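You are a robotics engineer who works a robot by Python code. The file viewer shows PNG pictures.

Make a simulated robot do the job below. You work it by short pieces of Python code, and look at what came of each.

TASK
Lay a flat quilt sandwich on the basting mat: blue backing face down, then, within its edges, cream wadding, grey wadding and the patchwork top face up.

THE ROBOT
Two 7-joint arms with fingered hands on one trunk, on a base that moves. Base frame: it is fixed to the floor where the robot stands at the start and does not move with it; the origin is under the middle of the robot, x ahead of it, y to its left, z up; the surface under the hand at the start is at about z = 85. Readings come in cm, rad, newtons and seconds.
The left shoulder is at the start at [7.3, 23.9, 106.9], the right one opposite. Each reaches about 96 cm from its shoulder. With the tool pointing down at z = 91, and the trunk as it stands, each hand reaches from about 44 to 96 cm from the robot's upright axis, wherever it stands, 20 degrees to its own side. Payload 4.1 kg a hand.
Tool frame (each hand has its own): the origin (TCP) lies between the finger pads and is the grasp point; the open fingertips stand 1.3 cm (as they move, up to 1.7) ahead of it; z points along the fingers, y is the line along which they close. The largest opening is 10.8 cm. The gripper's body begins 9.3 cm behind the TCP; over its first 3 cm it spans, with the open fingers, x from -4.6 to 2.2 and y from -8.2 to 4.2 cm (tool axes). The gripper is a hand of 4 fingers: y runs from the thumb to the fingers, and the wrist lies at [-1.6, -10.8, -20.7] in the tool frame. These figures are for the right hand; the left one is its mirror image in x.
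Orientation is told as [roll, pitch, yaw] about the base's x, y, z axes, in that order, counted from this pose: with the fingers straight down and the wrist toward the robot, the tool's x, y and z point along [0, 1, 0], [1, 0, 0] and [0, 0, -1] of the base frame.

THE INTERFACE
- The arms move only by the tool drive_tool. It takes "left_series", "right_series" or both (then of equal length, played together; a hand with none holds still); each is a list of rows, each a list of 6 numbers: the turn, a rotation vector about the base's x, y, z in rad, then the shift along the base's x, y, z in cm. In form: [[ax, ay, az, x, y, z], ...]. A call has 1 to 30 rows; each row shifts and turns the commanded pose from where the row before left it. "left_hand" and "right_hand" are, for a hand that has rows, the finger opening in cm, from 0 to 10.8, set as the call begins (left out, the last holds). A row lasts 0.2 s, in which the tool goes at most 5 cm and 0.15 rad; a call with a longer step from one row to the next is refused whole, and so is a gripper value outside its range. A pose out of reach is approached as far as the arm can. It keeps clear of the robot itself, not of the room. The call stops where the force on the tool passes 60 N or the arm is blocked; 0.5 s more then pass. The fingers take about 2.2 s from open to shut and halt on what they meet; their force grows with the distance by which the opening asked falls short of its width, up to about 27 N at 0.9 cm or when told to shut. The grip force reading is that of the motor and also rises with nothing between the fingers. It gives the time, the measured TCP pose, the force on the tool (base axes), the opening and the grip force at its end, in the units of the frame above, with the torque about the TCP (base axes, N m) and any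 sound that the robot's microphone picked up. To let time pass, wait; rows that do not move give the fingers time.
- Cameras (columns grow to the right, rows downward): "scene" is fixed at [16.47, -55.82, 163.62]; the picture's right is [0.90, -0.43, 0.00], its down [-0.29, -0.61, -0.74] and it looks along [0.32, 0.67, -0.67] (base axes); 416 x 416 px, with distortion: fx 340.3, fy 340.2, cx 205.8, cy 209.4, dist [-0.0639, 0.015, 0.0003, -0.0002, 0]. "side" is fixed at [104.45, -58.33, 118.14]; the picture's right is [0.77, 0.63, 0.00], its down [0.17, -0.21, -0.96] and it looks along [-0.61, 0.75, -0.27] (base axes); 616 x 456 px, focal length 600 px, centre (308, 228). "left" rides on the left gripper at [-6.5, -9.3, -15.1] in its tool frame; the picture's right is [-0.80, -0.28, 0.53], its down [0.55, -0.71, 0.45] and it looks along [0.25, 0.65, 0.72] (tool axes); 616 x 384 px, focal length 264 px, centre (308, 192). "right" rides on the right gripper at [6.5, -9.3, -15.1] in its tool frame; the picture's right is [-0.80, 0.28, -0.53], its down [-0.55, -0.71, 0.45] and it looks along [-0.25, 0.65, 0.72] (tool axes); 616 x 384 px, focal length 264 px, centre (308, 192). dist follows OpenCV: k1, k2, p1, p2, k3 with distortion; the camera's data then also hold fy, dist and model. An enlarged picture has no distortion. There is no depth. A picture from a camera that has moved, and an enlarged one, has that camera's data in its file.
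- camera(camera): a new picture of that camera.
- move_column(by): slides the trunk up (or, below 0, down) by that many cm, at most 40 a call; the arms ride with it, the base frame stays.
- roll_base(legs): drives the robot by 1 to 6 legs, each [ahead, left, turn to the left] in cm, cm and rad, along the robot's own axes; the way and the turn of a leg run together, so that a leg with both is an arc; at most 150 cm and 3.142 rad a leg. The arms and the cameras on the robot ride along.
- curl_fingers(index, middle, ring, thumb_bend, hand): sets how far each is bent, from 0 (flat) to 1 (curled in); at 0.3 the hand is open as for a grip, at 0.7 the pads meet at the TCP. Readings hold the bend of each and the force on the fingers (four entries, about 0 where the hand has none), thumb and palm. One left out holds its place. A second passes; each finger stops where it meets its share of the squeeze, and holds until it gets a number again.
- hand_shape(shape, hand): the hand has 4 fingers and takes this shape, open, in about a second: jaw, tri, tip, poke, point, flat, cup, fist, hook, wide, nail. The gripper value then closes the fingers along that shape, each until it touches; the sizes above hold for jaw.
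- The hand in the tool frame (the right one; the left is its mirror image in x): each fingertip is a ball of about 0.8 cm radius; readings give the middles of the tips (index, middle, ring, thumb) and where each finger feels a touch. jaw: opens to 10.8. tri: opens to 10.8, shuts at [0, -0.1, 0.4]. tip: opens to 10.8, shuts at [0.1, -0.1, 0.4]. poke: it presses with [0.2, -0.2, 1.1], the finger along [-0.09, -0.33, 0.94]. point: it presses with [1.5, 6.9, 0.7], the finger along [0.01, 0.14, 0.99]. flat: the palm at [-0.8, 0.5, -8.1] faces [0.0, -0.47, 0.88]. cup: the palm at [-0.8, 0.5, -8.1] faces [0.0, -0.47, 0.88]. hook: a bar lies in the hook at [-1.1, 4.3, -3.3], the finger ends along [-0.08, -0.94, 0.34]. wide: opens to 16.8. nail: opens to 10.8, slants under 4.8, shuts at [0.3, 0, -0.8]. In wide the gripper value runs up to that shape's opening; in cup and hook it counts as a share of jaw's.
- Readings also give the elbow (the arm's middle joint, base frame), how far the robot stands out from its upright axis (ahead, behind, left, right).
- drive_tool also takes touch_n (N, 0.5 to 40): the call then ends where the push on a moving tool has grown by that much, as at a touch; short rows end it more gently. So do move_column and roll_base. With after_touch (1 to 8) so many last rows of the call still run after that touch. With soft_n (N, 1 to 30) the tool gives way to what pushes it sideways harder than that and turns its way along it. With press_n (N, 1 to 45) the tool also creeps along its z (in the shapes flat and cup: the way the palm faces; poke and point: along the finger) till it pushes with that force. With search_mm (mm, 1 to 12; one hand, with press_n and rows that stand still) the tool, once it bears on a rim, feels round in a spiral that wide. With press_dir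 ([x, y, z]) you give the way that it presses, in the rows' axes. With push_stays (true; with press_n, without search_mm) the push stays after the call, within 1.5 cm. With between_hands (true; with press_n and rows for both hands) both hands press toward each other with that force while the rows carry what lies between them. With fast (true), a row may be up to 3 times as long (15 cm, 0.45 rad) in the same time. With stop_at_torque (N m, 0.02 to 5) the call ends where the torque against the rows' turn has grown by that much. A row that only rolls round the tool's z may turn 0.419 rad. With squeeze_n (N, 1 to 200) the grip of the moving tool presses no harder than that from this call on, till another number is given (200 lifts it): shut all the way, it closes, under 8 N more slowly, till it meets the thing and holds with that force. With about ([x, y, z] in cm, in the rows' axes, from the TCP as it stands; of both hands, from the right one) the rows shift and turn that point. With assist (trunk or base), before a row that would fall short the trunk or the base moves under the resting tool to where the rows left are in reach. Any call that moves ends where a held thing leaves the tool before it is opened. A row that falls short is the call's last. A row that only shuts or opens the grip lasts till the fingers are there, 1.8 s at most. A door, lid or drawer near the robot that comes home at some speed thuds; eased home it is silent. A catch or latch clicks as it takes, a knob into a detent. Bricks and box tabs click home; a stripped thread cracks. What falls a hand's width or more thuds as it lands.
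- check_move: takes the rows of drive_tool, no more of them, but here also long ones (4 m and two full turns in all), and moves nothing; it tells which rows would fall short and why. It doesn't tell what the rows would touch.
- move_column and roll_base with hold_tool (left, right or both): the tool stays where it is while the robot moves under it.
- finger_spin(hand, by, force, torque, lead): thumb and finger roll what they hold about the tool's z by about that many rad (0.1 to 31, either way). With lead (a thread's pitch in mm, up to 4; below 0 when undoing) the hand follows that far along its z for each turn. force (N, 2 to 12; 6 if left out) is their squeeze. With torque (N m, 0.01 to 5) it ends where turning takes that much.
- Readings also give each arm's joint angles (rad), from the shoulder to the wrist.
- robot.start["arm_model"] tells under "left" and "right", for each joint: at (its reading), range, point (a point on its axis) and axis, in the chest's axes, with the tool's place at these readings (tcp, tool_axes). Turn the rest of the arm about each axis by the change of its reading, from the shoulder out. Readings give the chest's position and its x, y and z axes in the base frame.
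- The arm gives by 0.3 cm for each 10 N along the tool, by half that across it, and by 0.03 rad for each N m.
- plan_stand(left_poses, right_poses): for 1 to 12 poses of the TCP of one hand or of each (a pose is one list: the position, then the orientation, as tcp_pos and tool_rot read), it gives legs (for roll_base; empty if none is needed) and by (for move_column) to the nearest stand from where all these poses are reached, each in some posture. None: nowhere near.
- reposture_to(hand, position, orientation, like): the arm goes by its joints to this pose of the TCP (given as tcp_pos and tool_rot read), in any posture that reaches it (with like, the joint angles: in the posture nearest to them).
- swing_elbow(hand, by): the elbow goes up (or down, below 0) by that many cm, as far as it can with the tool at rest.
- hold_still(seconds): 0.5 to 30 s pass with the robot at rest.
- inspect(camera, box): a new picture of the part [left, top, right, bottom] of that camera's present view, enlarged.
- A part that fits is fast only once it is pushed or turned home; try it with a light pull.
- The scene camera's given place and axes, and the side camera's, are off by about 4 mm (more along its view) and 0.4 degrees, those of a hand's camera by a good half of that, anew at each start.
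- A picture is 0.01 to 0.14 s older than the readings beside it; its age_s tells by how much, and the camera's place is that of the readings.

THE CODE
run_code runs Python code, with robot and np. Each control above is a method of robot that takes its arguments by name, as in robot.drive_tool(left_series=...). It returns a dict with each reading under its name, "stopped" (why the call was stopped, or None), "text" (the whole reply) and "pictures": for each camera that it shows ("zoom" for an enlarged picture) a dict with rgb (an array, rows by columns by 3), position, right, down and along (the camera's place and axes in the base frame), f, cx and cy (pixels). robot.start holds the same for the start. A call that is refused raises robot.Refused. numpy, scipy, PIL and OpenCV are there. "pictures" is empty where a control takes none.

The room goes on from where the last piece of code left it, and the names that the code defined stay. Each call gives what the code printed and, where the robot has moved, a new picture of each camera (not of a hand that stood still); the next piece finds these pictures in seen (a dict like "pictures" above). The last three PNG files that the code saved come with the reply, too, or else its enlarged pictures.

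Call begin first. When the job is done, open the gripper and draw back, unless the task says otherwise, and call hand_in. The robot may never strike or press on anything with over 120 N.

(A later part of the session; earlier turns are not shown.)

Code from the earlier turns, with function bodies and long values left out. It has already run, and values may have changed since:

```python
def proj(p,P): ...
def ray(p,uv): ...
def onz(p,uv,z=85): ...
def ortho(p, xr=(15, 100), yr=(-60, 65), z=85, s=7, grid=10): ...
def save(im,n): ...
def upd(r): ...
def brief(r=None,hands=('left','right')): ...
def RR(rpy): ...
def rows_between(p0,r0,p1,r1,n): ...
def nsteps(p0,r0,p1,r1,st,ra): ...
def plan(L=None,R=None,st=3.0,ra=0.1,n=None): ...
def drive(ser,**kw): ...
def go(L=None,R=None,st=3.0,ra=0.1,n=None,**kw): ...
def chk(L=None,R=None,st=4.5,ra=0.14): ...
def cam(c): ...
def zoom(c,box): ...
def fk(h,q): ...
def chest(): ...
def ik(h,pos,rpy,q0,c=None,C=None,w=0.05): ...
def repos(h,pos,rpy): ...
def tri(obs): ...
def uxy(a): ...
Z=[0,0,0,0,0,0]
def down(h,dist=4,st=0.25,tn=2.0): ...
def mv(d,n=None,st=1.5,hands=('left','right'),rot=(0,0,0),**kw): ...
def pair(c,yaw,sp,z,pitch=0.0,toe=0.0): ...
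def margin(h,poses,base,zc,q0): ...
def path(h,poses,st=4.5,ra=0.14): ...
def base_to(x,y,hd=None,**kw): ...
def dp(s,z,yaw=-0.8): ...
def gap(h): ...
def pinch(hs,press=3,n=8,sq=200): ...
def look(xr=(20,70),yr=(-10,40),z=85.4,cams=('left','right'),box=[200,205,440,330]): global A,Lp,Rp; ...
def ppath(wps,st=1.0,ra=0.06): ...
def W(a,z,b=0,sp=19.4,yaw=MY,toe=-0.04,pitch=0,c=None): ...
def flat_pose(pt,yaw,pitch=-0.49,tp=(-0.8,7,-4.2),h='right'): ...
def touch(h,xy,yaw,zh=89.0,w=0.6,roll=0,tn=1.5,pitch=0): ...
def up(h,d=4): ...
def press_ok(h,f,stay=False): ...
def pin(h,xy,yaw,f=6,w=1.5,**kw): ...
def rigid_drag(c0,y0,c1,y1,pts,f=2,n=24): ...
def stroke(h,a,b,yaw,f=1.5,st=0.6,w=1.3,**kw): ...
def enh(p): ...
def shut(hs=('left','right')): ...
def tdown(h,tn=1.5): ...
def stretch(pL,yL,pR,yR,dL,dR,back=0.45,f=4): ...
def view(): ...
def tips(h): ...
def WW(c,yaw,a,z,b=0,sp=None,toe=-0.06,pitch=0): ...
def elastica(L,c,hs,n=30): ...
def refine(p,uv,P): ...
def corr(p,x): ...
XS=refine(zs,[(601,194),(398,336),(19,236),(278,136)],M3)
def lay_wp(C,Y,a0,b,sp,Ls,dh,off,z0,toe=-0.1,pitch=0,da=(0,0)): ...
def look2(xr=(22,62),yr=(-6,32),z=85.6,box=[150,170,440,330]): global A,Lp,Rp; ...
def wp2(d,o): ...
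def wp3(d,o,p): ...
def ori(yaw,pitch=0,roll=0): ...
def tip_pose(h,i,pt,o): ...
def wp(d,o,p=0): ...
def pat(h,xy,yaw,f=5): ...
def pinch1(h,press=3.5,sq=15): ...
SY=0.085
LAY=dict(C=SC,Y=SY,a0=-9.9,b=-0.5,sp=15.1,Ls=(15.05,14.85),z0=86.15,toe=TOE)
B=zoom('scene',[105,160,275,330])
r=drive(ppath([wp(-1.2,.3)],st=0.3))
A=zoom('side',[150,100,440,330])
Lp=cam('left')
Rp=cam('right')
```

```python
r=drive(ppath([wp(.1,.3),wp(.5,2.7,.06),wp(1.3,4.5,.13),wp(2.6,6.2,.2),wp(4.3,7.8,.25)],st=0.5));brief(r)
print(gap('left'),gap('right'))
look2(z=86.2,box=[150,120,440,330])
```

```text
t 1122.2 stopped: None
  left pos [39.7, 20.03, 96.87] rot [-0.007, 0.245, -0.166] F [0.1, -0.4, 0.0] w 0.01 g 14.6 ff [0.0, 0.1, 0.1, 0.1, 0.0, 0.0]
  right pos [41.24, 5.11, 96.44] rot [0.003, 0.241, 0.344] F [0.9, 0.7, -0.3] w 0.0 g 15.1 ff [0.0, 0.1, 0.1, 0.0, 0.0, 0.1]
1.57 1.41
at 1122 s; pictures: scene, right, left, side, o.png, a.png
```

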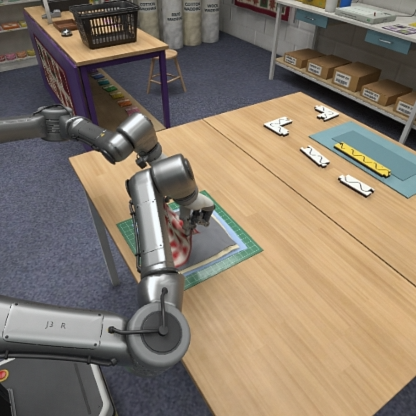

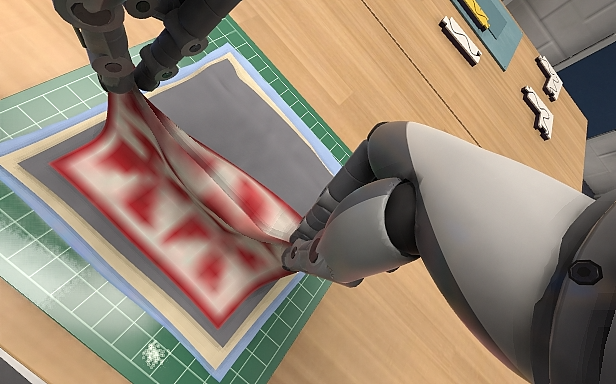

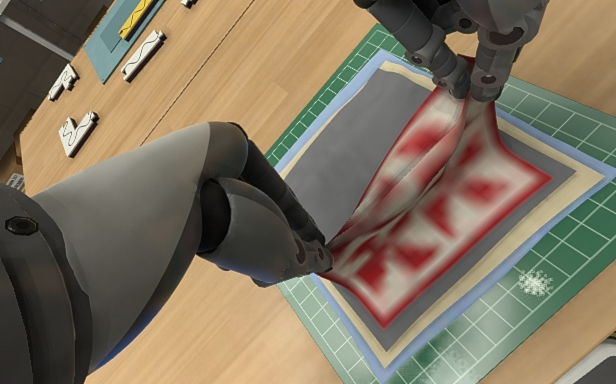

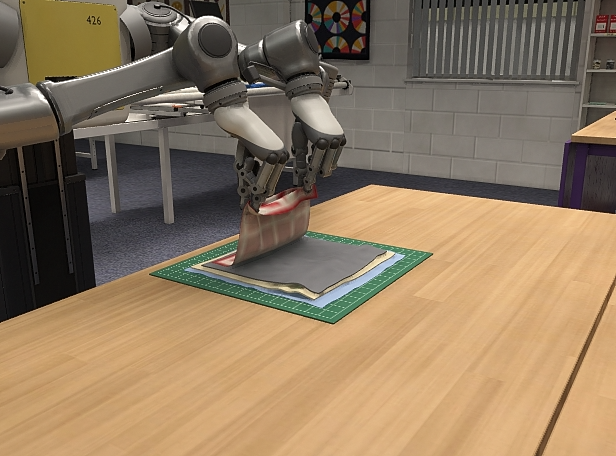

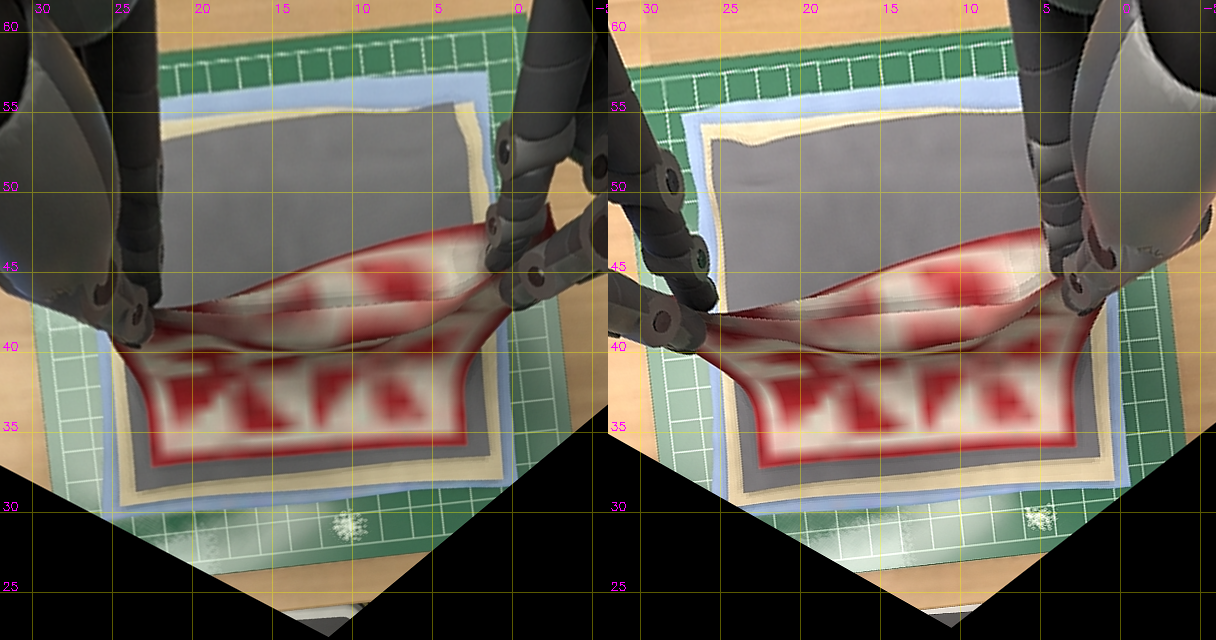

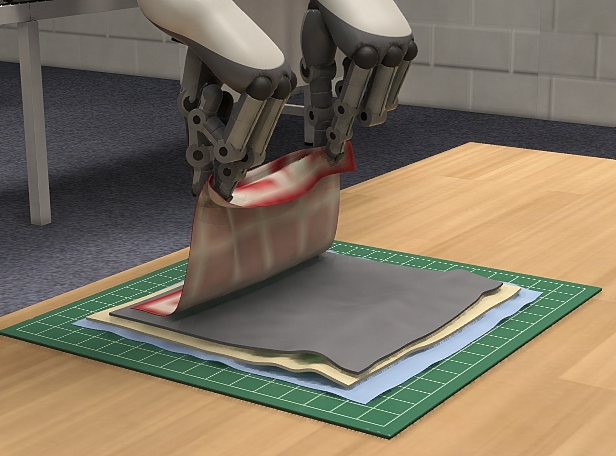

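```python
r=drive(ppath([wp(6.2,9.9,.15),wp(8.2,11.7,-0.05)],st=0.5,ra=0.04));brief(r)
print(gap('left'),gap('right'))
look2(z=86.2,box=[150,140,440,330])
```

```text
t 1128.2 stopped: None
  left pos [43.85, 20.53, 93.08] rot [0.003, -0.045, -0.163] F [-0.4, -1.1, 1.3] w 0.01 g 14.7 ff [0.0, 0.0, 0.1, 0.0, 0.0, 0.1]
  right pos [44.83, 5.25, 93.01] rot [-0.001, -0.041, 0.335] F [0.1, 0.7, 0.0] w 0.0 g 15.5 ff [0.1, 0.0, 0.0, 0.1, 0.1, 0.1]
1.48 1.52
at 1129 s; pictures: scene, right, left, side, o.png, a.png
```

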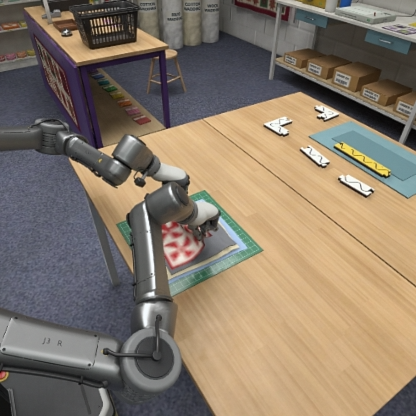

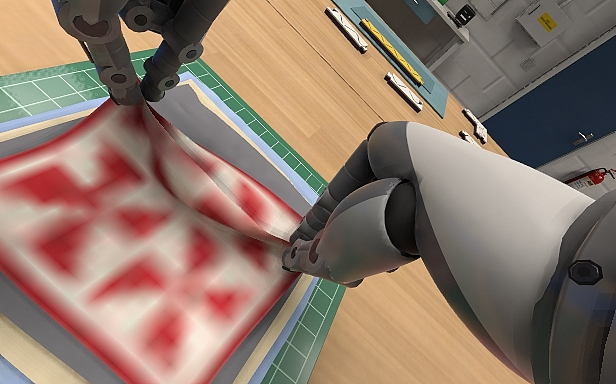

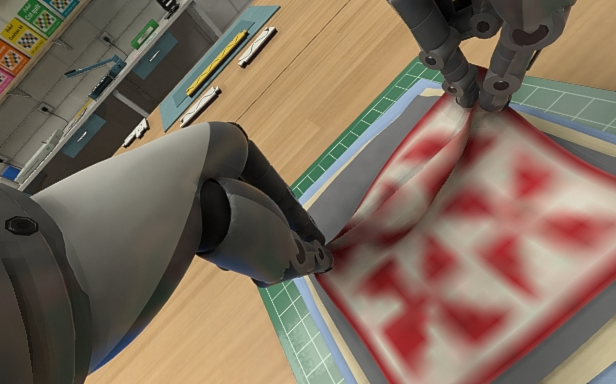

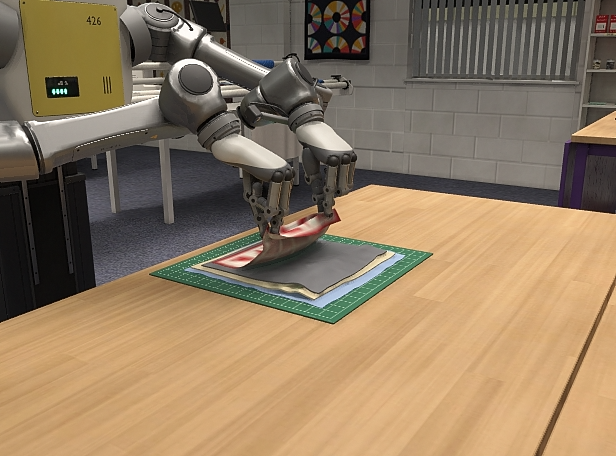

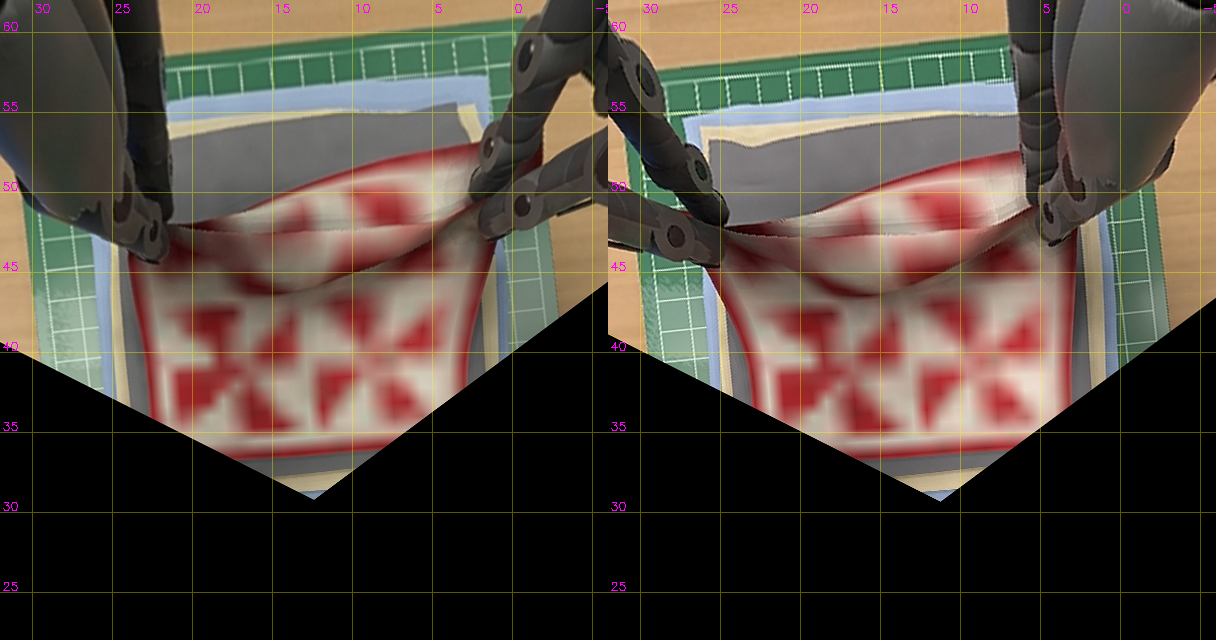

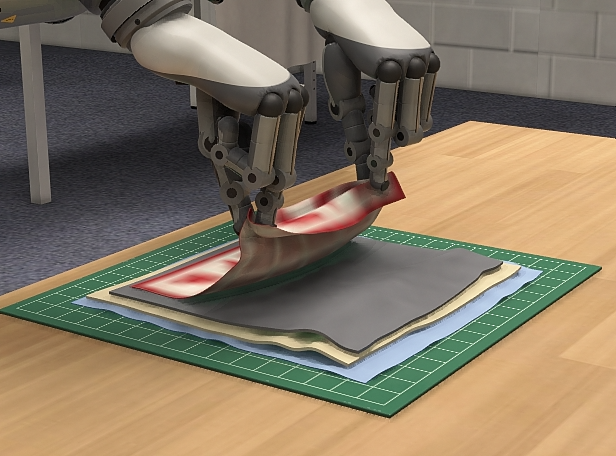

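```python
r=drive(ppath([wp(10.0,12.9,-0.2),wp(11.3,13.7,-0.25)],st=0.4,ra=0.04));brief(r)
print(gap('left'),gap('right'))
look2(z=86.2,box=[170,160,430,320])
```

```text
t 1134.0 stopped: None
  left pos [45.72, 20.6, 89.92] rot [0.001, -0.25, -0.165] F [-0.3, -0.7, -0.3] w 0.01 g 14.8 ff [0.1, 0.0, 0.0, 0.0, 0.0, 0.0]
  right pos [46.81, 5.57, 89.9] rot [0.003, -0.256, 0.331] F [0.7, -0.1, -0.1] w 0.0 g 14.9 ff [0.0, 0.1, 0.1, 0.0, 0.0, 0.0]
1.48 1.52
at 1134 s; pictures: scene, right, left, side, o.png, a.png
```

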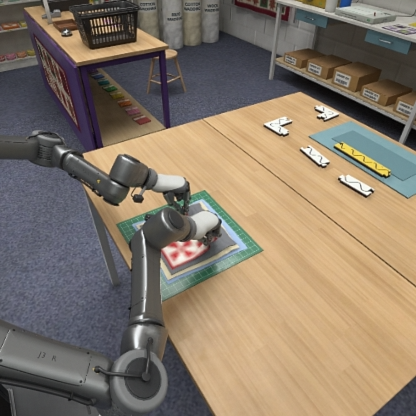

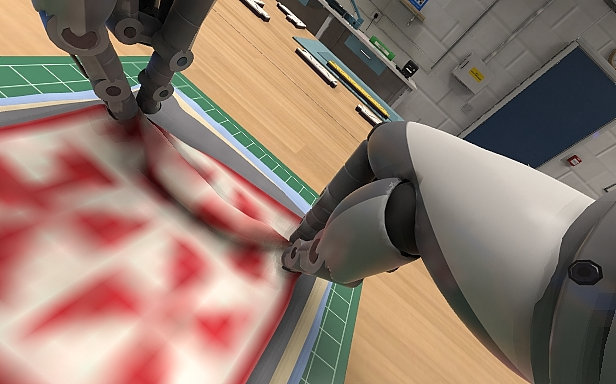

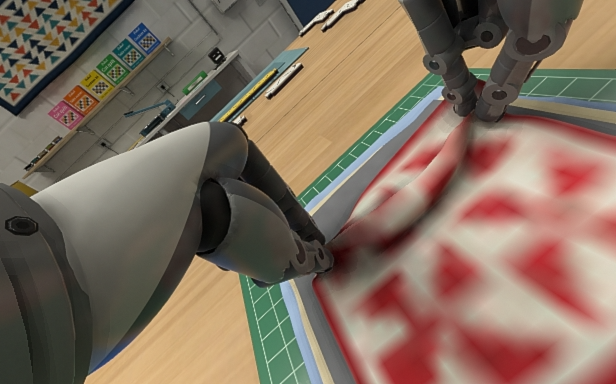

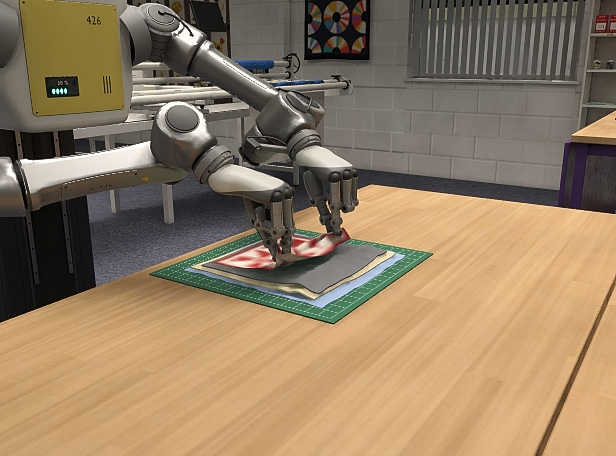

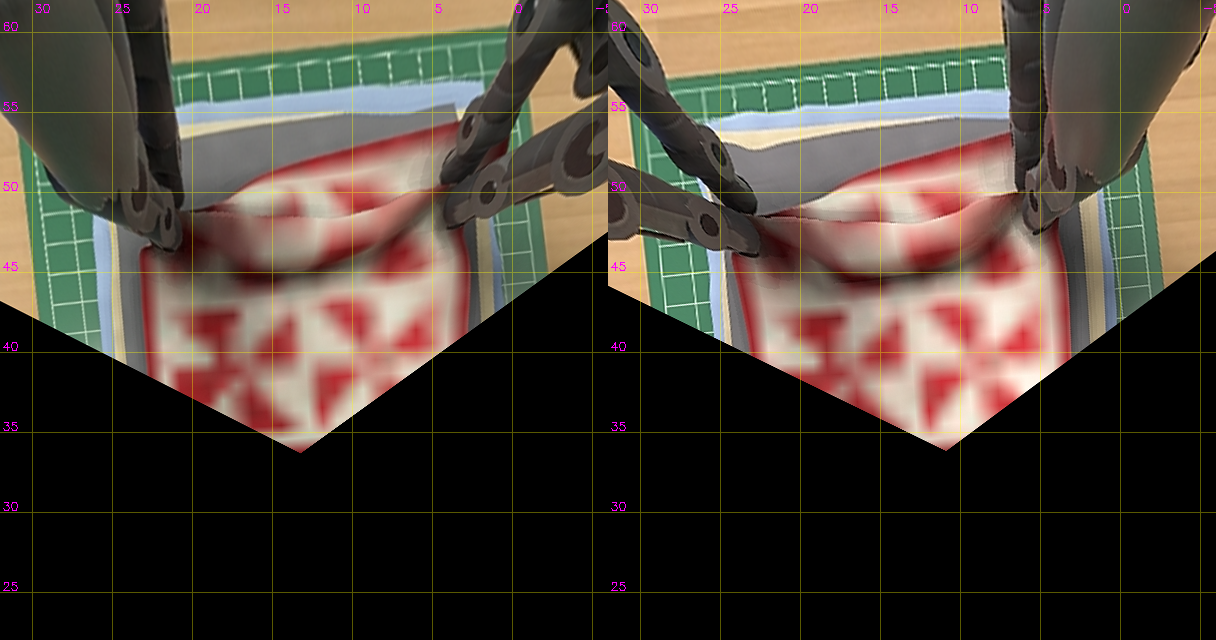

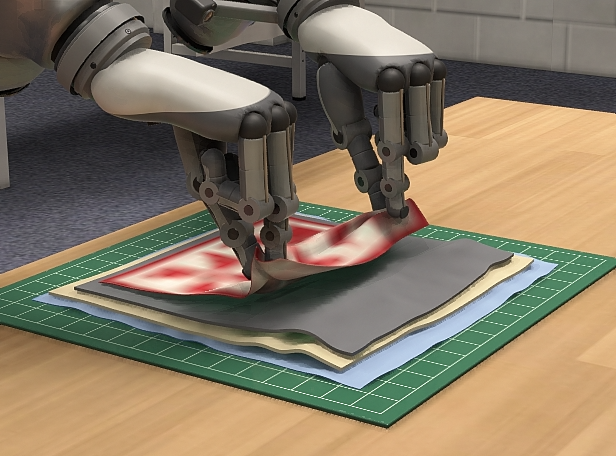

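```python
ux,uy=uxy(SY)
row=[0,0,0,*(0.45*ux),0.15]
r=upd(robot.drive_tool(left_series=[row]*7,right_series=[row]*7,left_hand=7,right_hand=7,squeeze_n=200));brief(r)
mv([0,0,5],st=1)
look2(z=86.2,box=[170,160,430,320])
```

```text
t 1139.0 stopped: None
  left pos [48.78, 20.92, 90.95] rot [-0.001, -0.248, -0.163] F [0.4, -0.1, 0.4] w 7.18 g 0.1 ff [0.0, 0.0, 0.0, 0.0, 0.0, 0.0]
  right pos [49.98, 5.91, 90.84] rot [0.005, -0.255, 0.329] F [0.1, -0.2, 0.1] w 7.13 g 0.0 ff [0.1, 0.0, 0.0, 0.0, 0.0, 0.0]
at 1140 s; pictures: scene, right, left, side, o.png, a.png
```

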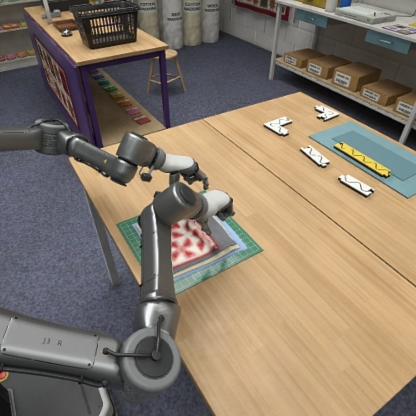

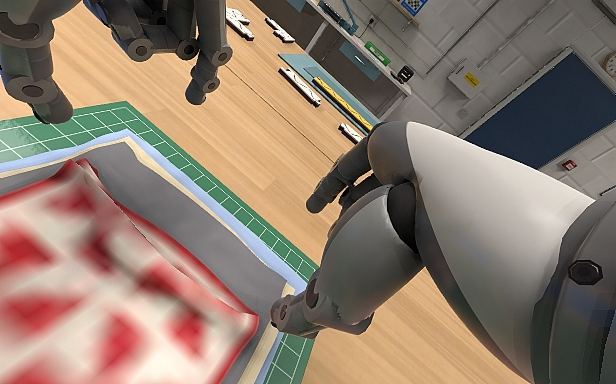

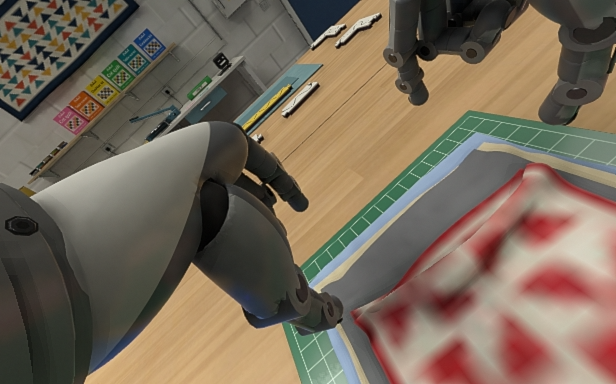

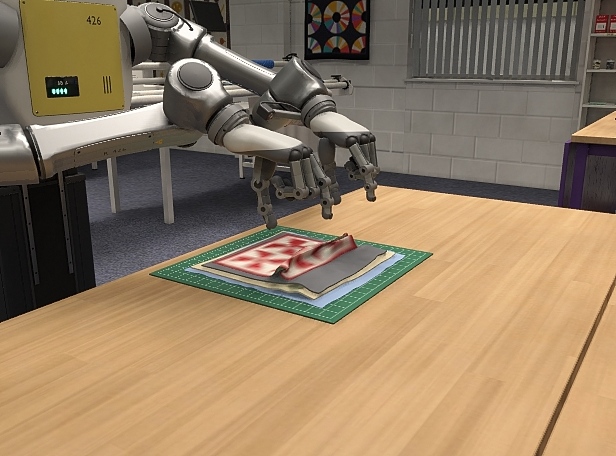

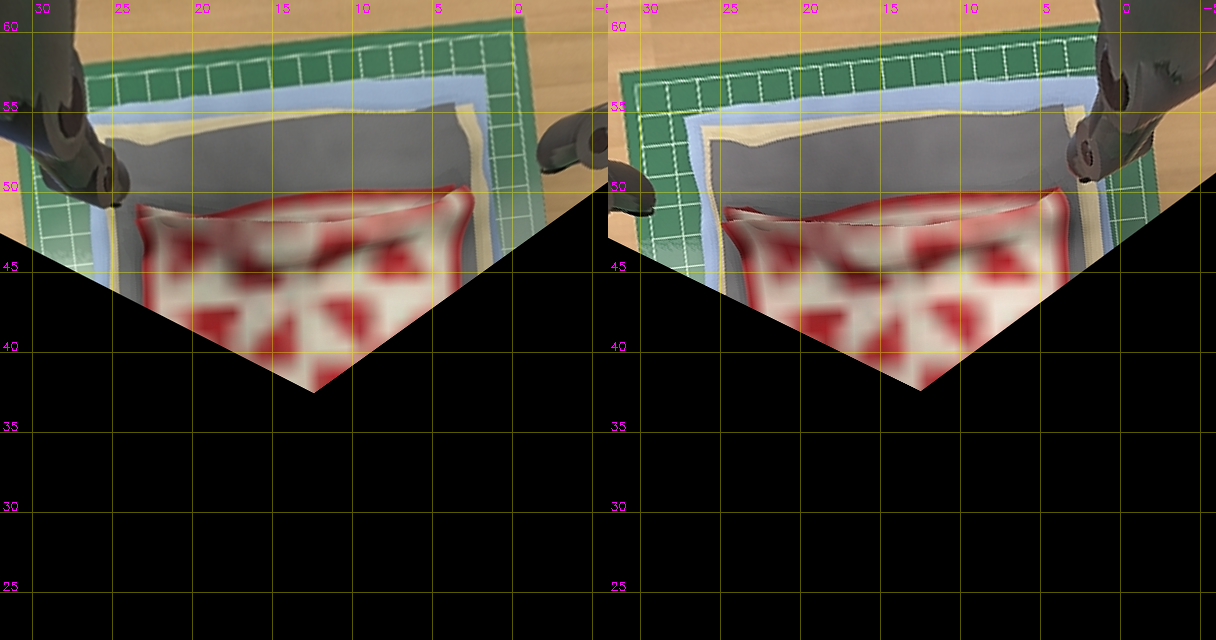

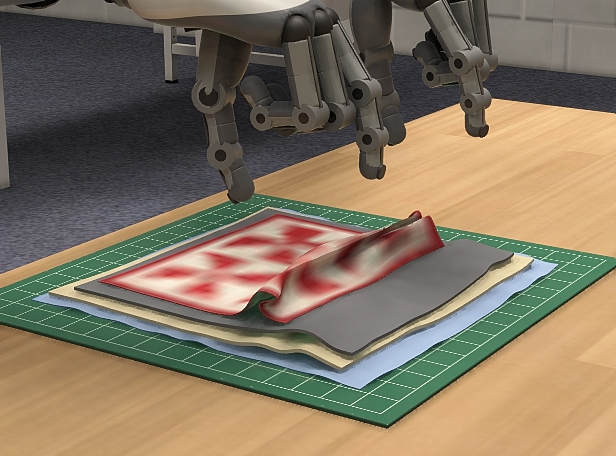

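```python
view()
A=zoom('side',[250,215,390,305]);B=zoom('scene',[150,195,250,295])
save(A['rgb'],'a.png');save(B['rgb'],'b.png')
save(np.hstack([ortho(p,(26,62),(-4,32),z=86.2,s=17,grid=5) for p in (Lp,Rp)]),'o.png')
```

```text
at 1142 s; pictures: scene, right, left, side, a.png, b.png, o.png
```

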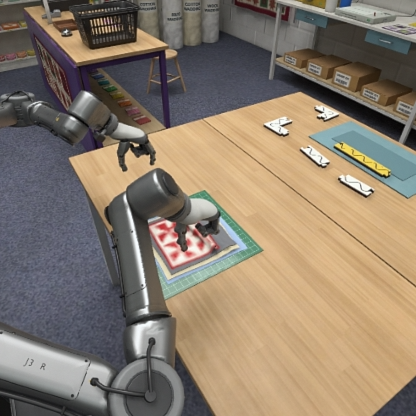

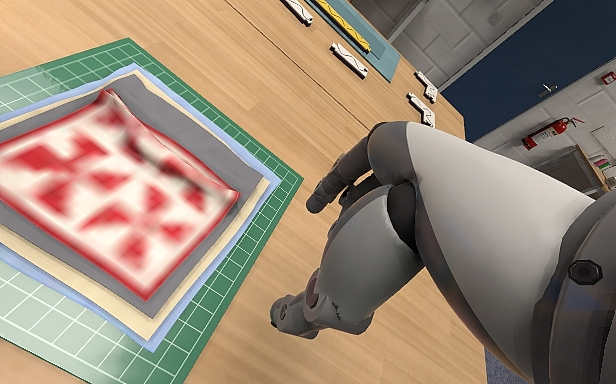

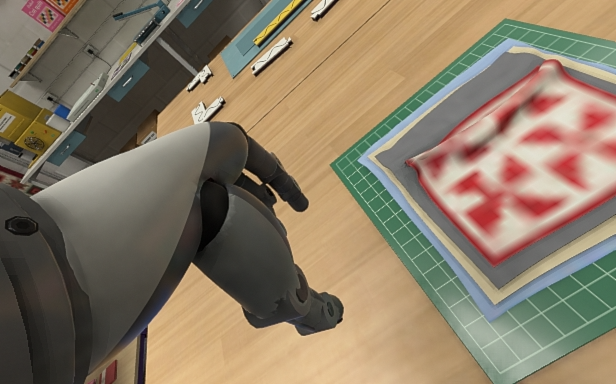

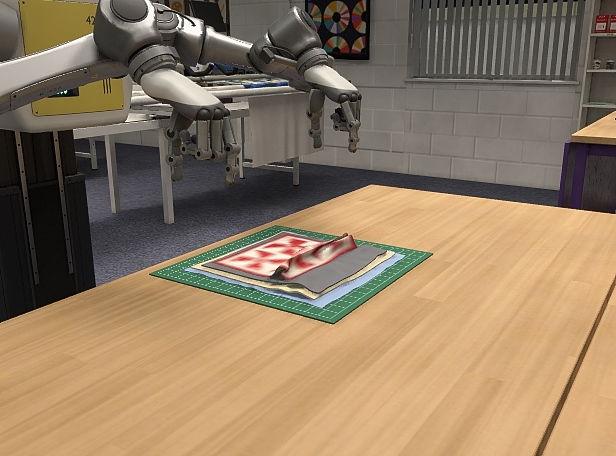

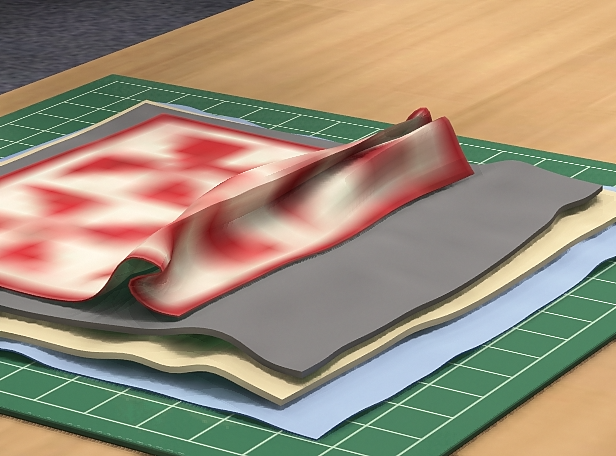

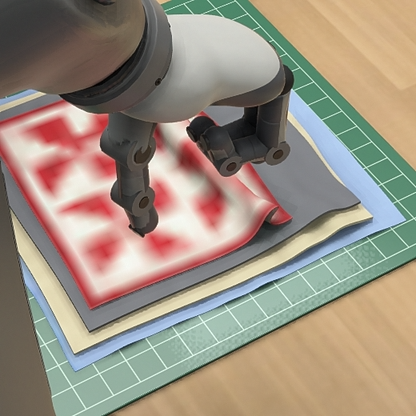

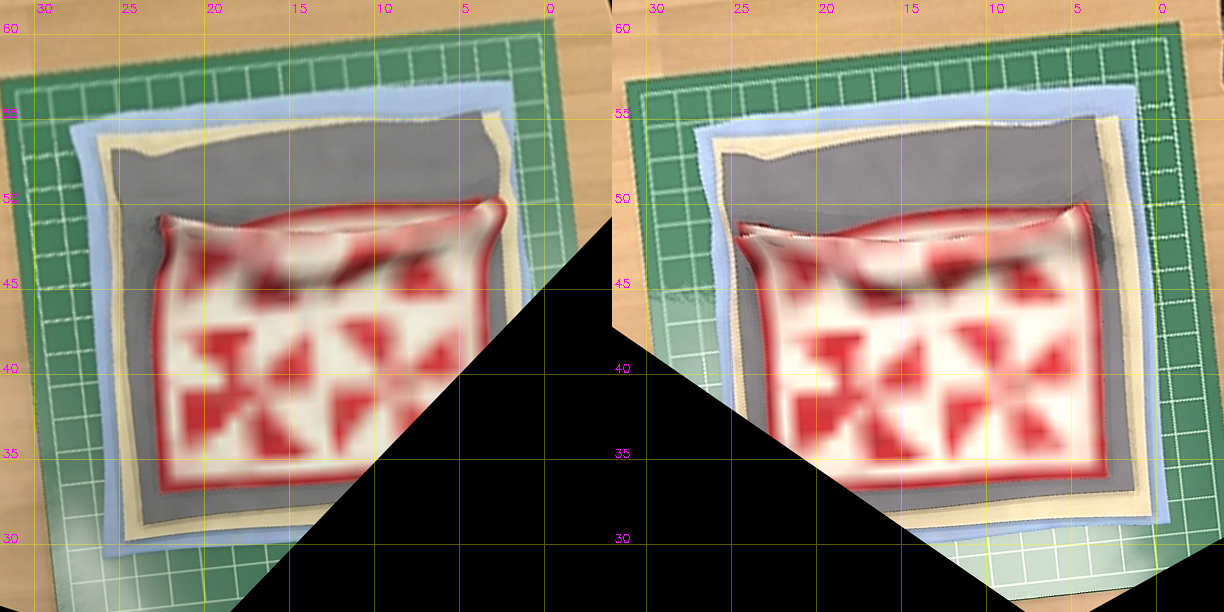

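```python
def onz(p,uv,z):
    d=np.array(p['along'])+np.array(p['right'])*(uv[0]-p['cx'])/p['f']+np.array(p['down'])*(uv[1]-p['cy'])/p['f']
    o=np.array(p['position']);return o+d*(z-o[2])/d[2]
Ac=corr(A,XS)
for uv in [(180,317),(240,287),(330,247),(400,207),(473,172),(305,372),(602,186),(85,299)]:
    print(uv,onz(Ac,uv,86.3).round(2))
r=upd(robot.hand_shape(shape='poke',hand='left'))
print(r['text'])
```

```text
(180, 317) [49.22  4.78 86.3 ]
(240, 287) [48.96  8.31 86.3 ]
(330, 247) [48.86 13.6  86.3 ]
(400, 207) [48.16 18.91 86.3 ]
(473, 172) [47.86 24.25 86.3 ]
(305, 372) [55.55  3.51 86.3 ]
(602, 186) [52.81 25.87 86.3 ]
(85, 299) [45.53  4.08 86.3 ]
time_s: 1144.0
left_tcp_pos: [36.01, 32.94, 102.2]
left_tool_rot: [0.006, -0.008, -0.003]
left_contact_force: [0.2, -0.4, -0.4]
left_torque: [0.06, -0.02, 0.0]
left_width: 0.0
left_gripper_force: 0.1
left_shape: poke
left_bend: [0.69, 0.9, 0.93, 1.0]
left_finger forces: [0.0, 0.0, 0.0, 0.1, 0.1, 0.0]
left_fingertips: [[-0.16, 0.38, 0.48], [1.02, -0.36, -4.47], [2.7, -0.82, -5.61], [-0.63, -0.15, -3.98]]
left_joint angles: [0.906, 1.038, -0.881, 2.257, 0.768, -1.499, 1.211]
left_elbow: [6.33, 62.37, 114.94]
right_tcp_pos: [40.01, -2.86, 102.02]
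right_tool_rot: [0.0, 0.0, 0.203]
right_contact_force: [0.2, -0.4, 0.1]
right_torque: [0.02, 0.0, -0.01]
right_width: 7.13
right_gripper_force: 0.0
right_shape: tip
right_bend: [0.43, 0.93, 0.95, 0.45]
right_finger forces: [0.0, 0.1, 0.0, 0.0, 0.1, 0.1]
right_fingertips: [[-0.01, 4.29, 0.52], [-0.88, -0.44, -5.2], [-2.72, -0.79, -6.03], [-0.54, -4.3, 0.33]]
right_joint angles: [0.895, 0.857, -0.812, 2.18, 0.73, -1.59, 1.114]
right_elbow: [16.11, -35.96, 110.47]
trunk travel left (down, up): [-73.7, 20.3]
robot x, y, heading: [-23.62, 8.3, 0.072]
stands out: [68.5, 28.9, 59.1, 54.7]
chest position: [-23.06, 8.38, 123.06]
chest axes: [[0.9975, 0.0705, -0.0041], [-0.0705, 0.9975, -0.0002], [0.004, 0.0005, 1.0]]
at 1144 s; pictures: scene, left, side
```

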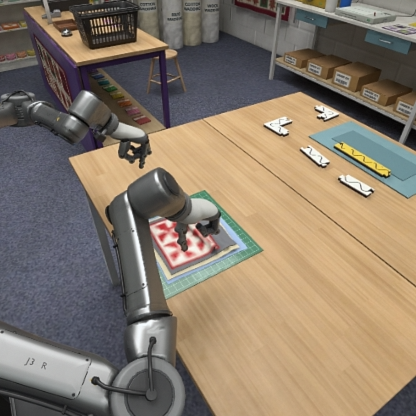

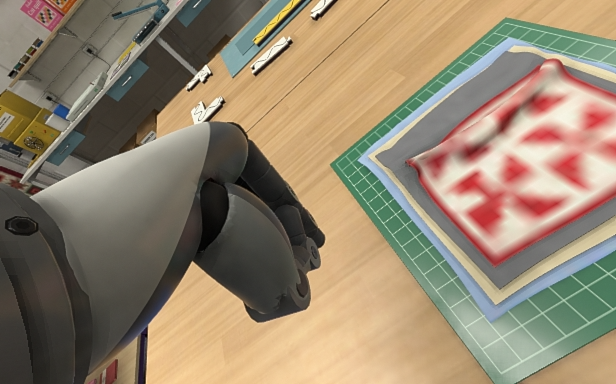

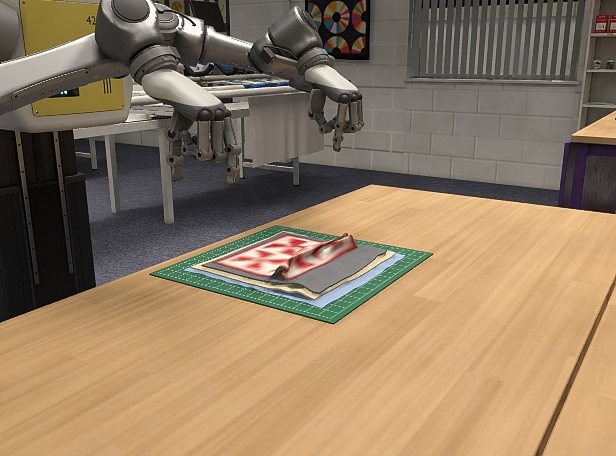

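```python
shut(('right',))
Lt=tip_pose('left',0,[48.7,11,92],ori(-0.9));print(Lt)
Rt=([36.0,9.8,91],[0,0,0.45])
r=go(R=([36,4,98],[0,0,0.45]),L=([48,22,100],ori(-0.7)),st=2.5,ra=0.12)
chk(L=Lt,R=Rt)
```

```text
([np.float64(48.777220677492316), np.float64(11.176173116472487), np.float64(92.29)], [np.float64(0.0), np.float64(0.0), np.float64(-0.9)])
every row is in reach
left fingertips at the last pose, as now bent (base frame): [[48.9, 10.9, 91.9], [49.5, 12.1, 97.2], [50.6, 13.5, 98.2], [48.2, 11.1, 96.6]]
right fingertips at the last pose, as now bent (base frame): [[36.0, 10.2, 90.7], [36.1, 8.8, 97.4], [36.7, 7.1, 98.2], [35.3, 9.5, 90.8]]
at 1151 s; pictures: scene, right, left, side
```

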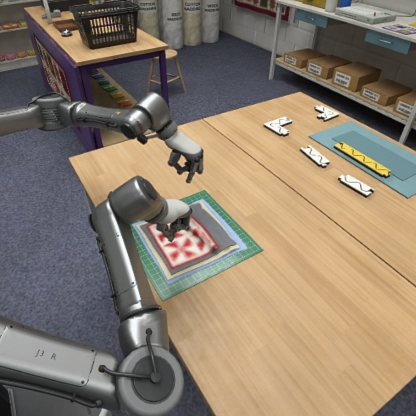

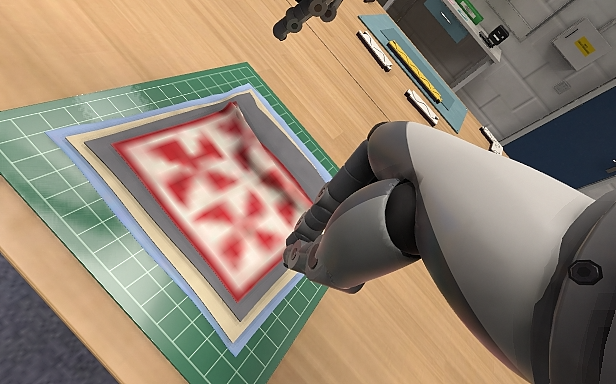

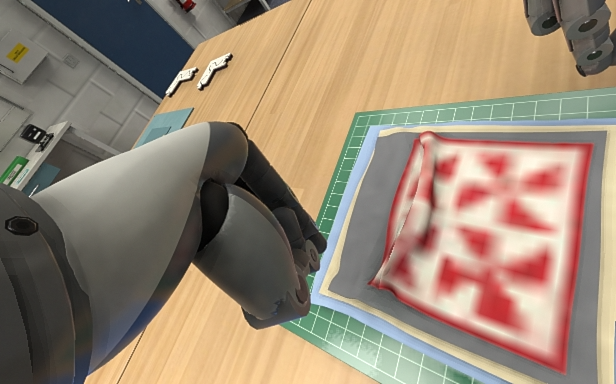

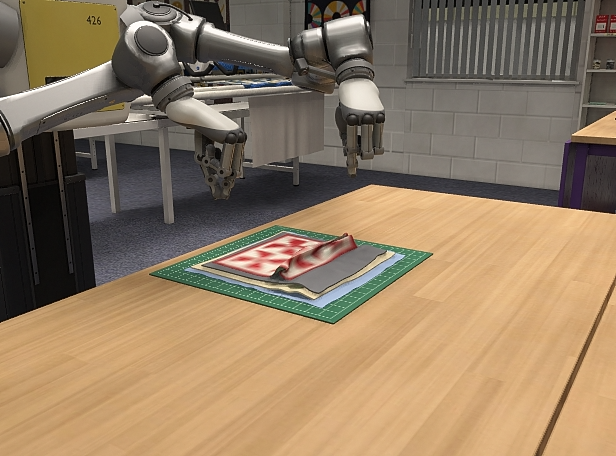

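```python
Zl=zoom('left',[330,100,520,320])
save(Zl['rgb'],'b.png')
save(ortho(Zl,(40,60),(-2,28),z=86.3,s=24,grid=2),'o.png')
Lt=tip_pose('left',0,[48.7,11,90],ori(-0.9))
Rt=([36.3,9.8,90],[0,0,0.45])
r=go(L=Lt,R=Rt,st=1.5,ra=0.1);brief(r)
print(tips('left'))
A=zoom('side',[200,170,400,305]);save(A['rgb'],'a.png')
```

```text
t 1153.2 stopped: None
  left pos [49.08, 11.1, 90.08] rot [0.002, -0.003, -0.905] F [0.4, 0.5, 1.4] w 0.0 g 0.0 ff [0.0, 0.0, 0.0, 0.0, 0.0, 0.0]
  right pos [36.18, 9.76, 90.08] rot [0.001, -0.004, 0.454] F [0.4, 0.1, -0.2] w 0.03 g 15.8 ff [0.0, 0.0, 0.0, 0.0, 0.0, 0.0]
[array([49.  , 10.92, 89.79]), array([48.39, 11.08, 94.5 ])]
at 1153 s; pictures: scene, right, left, side, b.png, o.png, a.png
```

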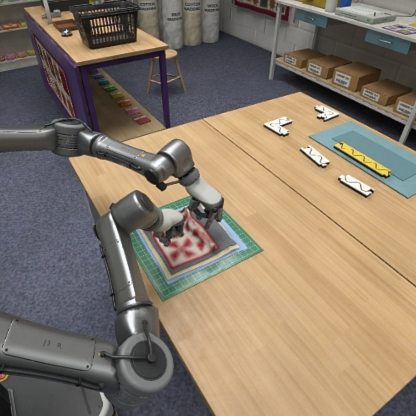

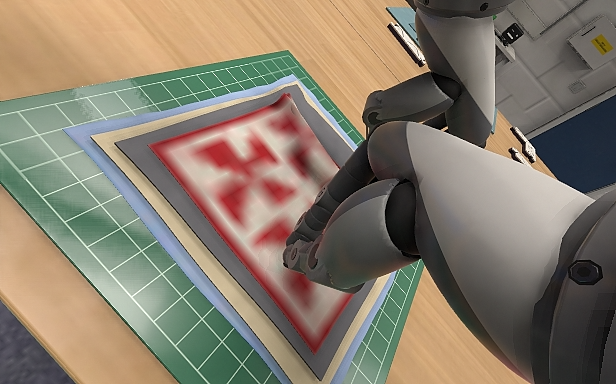

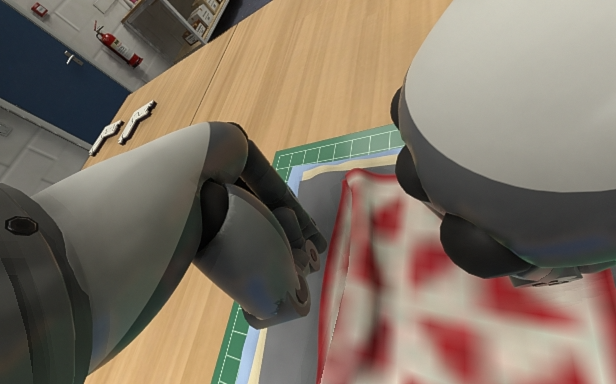

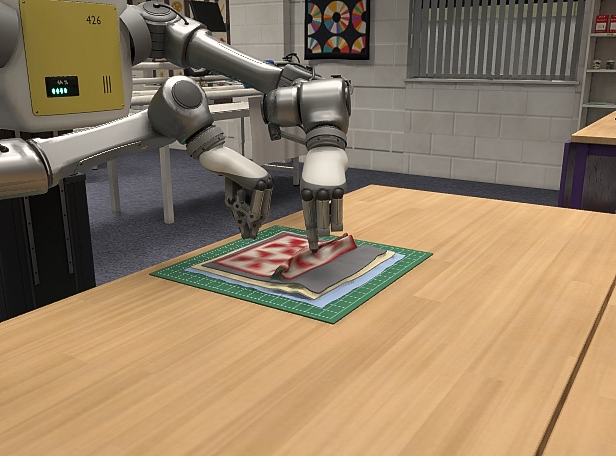

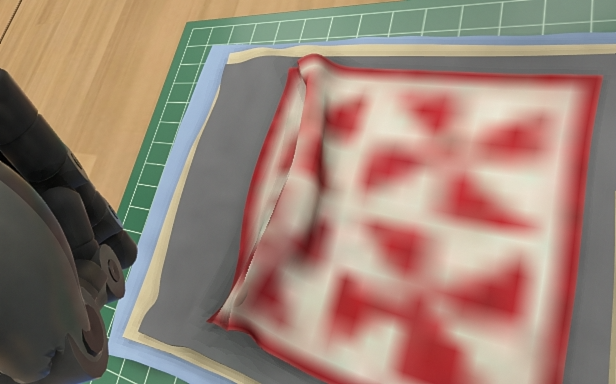

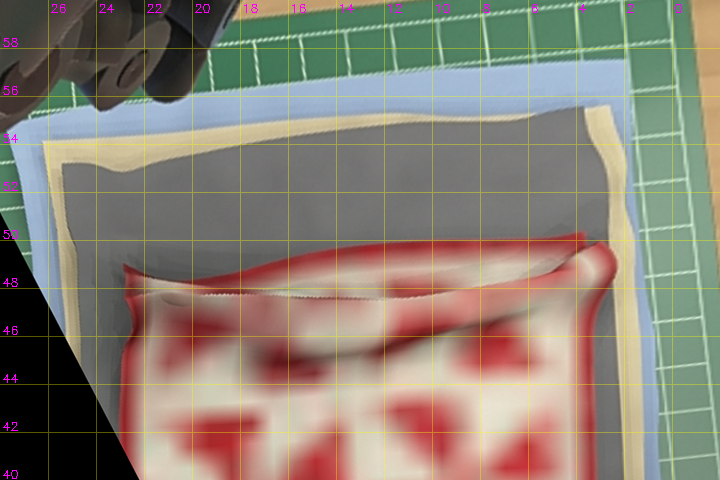

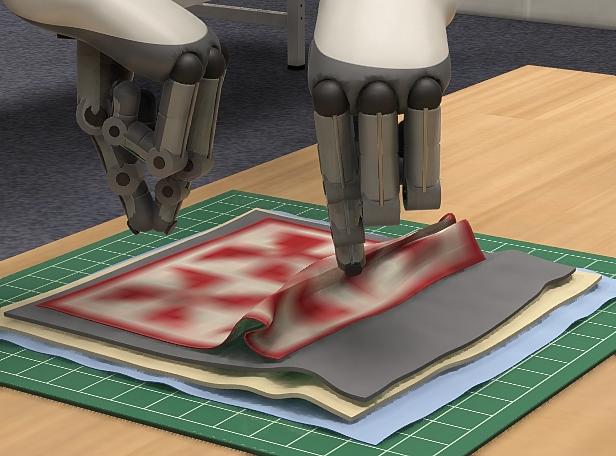

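```python
tdown('right');press_ok('right',6,True)
mv([-0.35,0,0],hands=('left',))
r=tdown('left',1.2);brief(r)
print(tips('left'))
A=zoom('side',[230,200,390,305]);save(A['rgb'],'a.png')
```

```text
t 1157.8 stopped: None
  right pos [36.2, 9.84, 87.14] rot [0.002, -0.002, 0.453] F [0.4, -0.8, 5.8] w 0.03 g 15.1 ff [0.0, 0.1, 0.0, 0.0, 0.0, 0.1]
t 1161.8 stopped: stopped in row 14 (left hand): the force on the tool changed by as much as was asked; the commanded pose now lies on the row's line, as far along as the tool got
  left pos [48.6, 11.05, 87.17] rot [0.0, -0.005, -0.905] F [0.9, -0.4, 1.2] w 0.0 g 0.1 ff [0.0, 0.0, 0.1, 0.1, 0.1, 0.1]
  right pos [36.2, 9.84, 87.14] rot [0.002, -0.002, 0.453] F [0.4, -0.6, 6.3] w 0.03 g 15.1 ff [0.1, 0.1, 0.0, 0.1, 0.1, 0.1]
[array([48.52, 10.87, 86.88]), array([47.91, 11.04, 91.59])]
at 1162 s; pictures: scene, right, left, side, a.png
```

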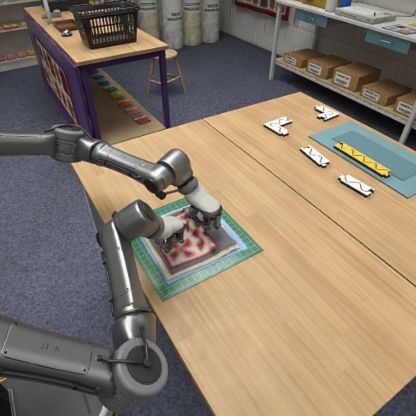

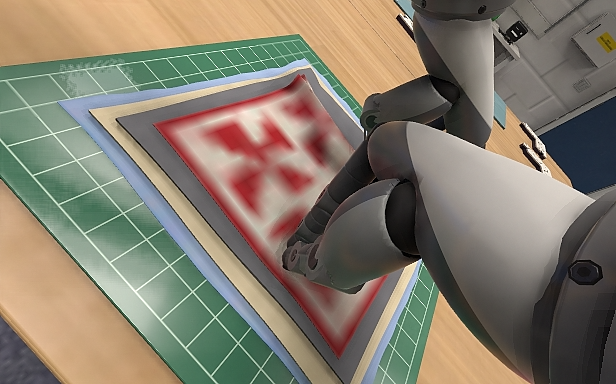

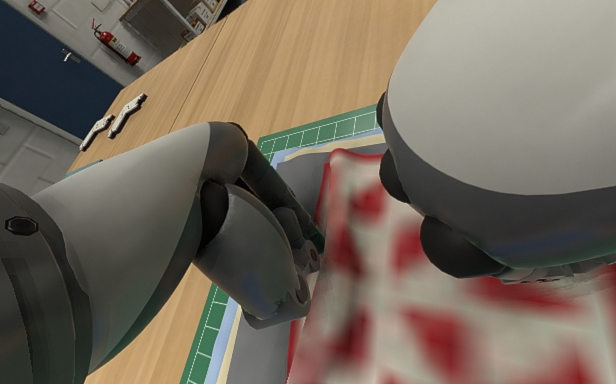

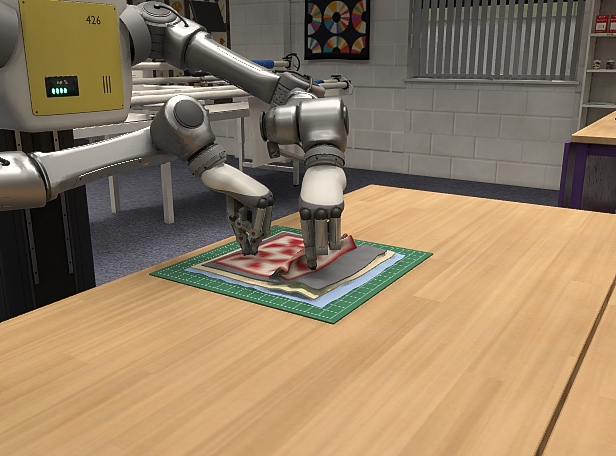

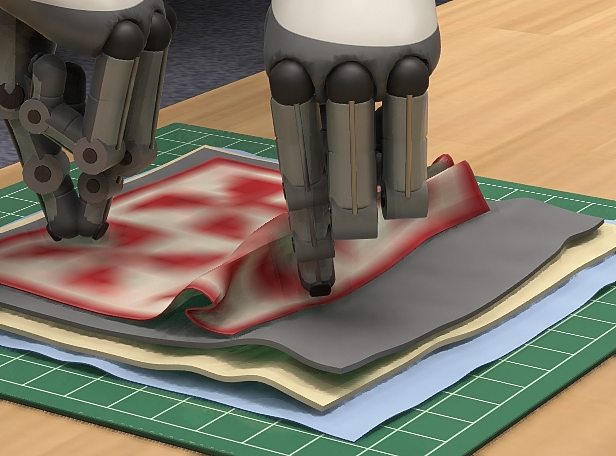

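```python
def drag(h,v,f=2,st=0.2,pre=3):
    v=np.array(v,float);n=int(np.ceil(np.linalg.norm(v)/st))
    rows=[Z]*pre+[[0,0,0,v[0]/n,v[1]/n,0]]*n+[Z]*2
    r=drive({h+'_series':rows},press_n=f,press_dir=[0,0,-1]);brief(r);return r
drag('left',1.5*ux,2)
print(tips('left'))
A=zoom('side',[230,200,390,305]);save(A['rgb'],'a.png')
```

```text
t 1164.9 stopped: None
  left pos [50.13, 11.13, 86.92] rot [0.0, -0.005, -0.905] F [-1.0, 1.1, 2.5] w 0.0 g 0.1 ff [0.1, 0.0, 0.0, 0.0, 0.1, 0.0]
  right pos [36.2, 9.85, 87.14] rot [0.002, -0.002, 0.453] F [1.6, -1.9, 4.8] w 0.03 g 14.7 ff [0.0, 0.0, 0.0, 0.0, 0.0, 0.0]
[array([49.68, 11.25, 86.67]), array([49.44, 11.12, 91.34])]
at 1165 s; pictures: scene, left, side, a.png
```

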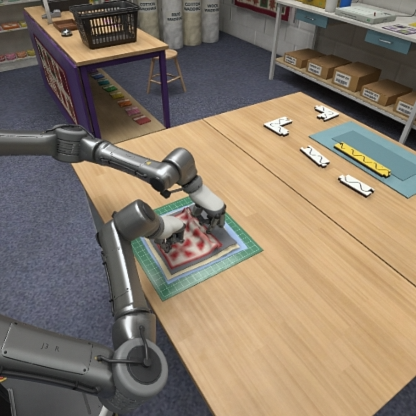

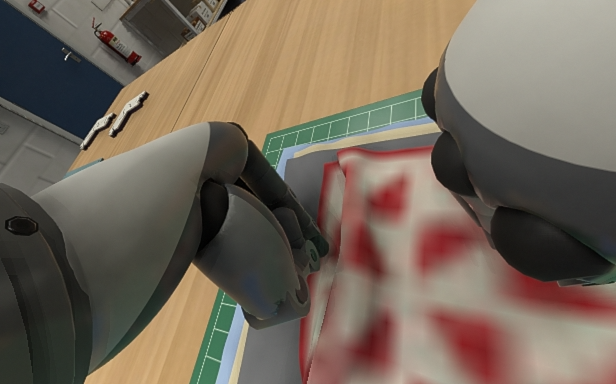

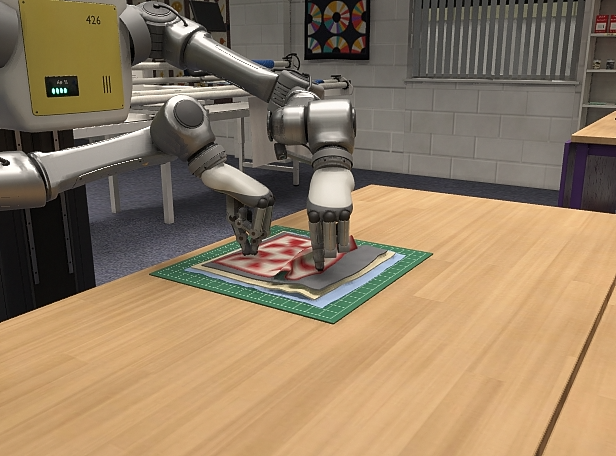

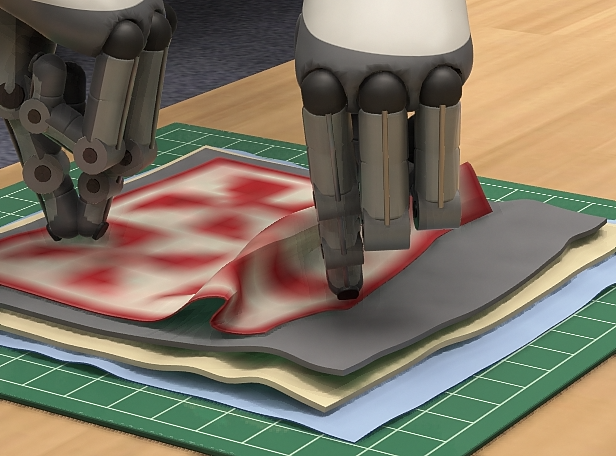

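```python
drag('left',1.8*ux,2)
print(tips('left'))
A=zoom('side',[230,200,390,305]);save(A['rgb'],'a.png')
```

```text
t 1168.8 stopped: None
  left pos [51.97, 11.38, 86.71] rot [0.0, -0.005, -0.905] F [0.2, -0.1, 0.9] w 0.0 g 0.0 ff [0.0, 0.0, 0.0, 0.0, 0.1, 0.0]
  right pos [36.21, 9.85, 87.14] rot [0.002, -0.002, 0.453] F [0.5, -0.7, 5.9] w 0.03 g 14.5 ff [0.0, 0.0, 0.1, 0.0, 0.0, 0.0]
[array([51.17, 11.74, 86.75]), array([51.28, 11.37, 91.13])]
at 1169 s; pictures: scene, left, side, a.png
```

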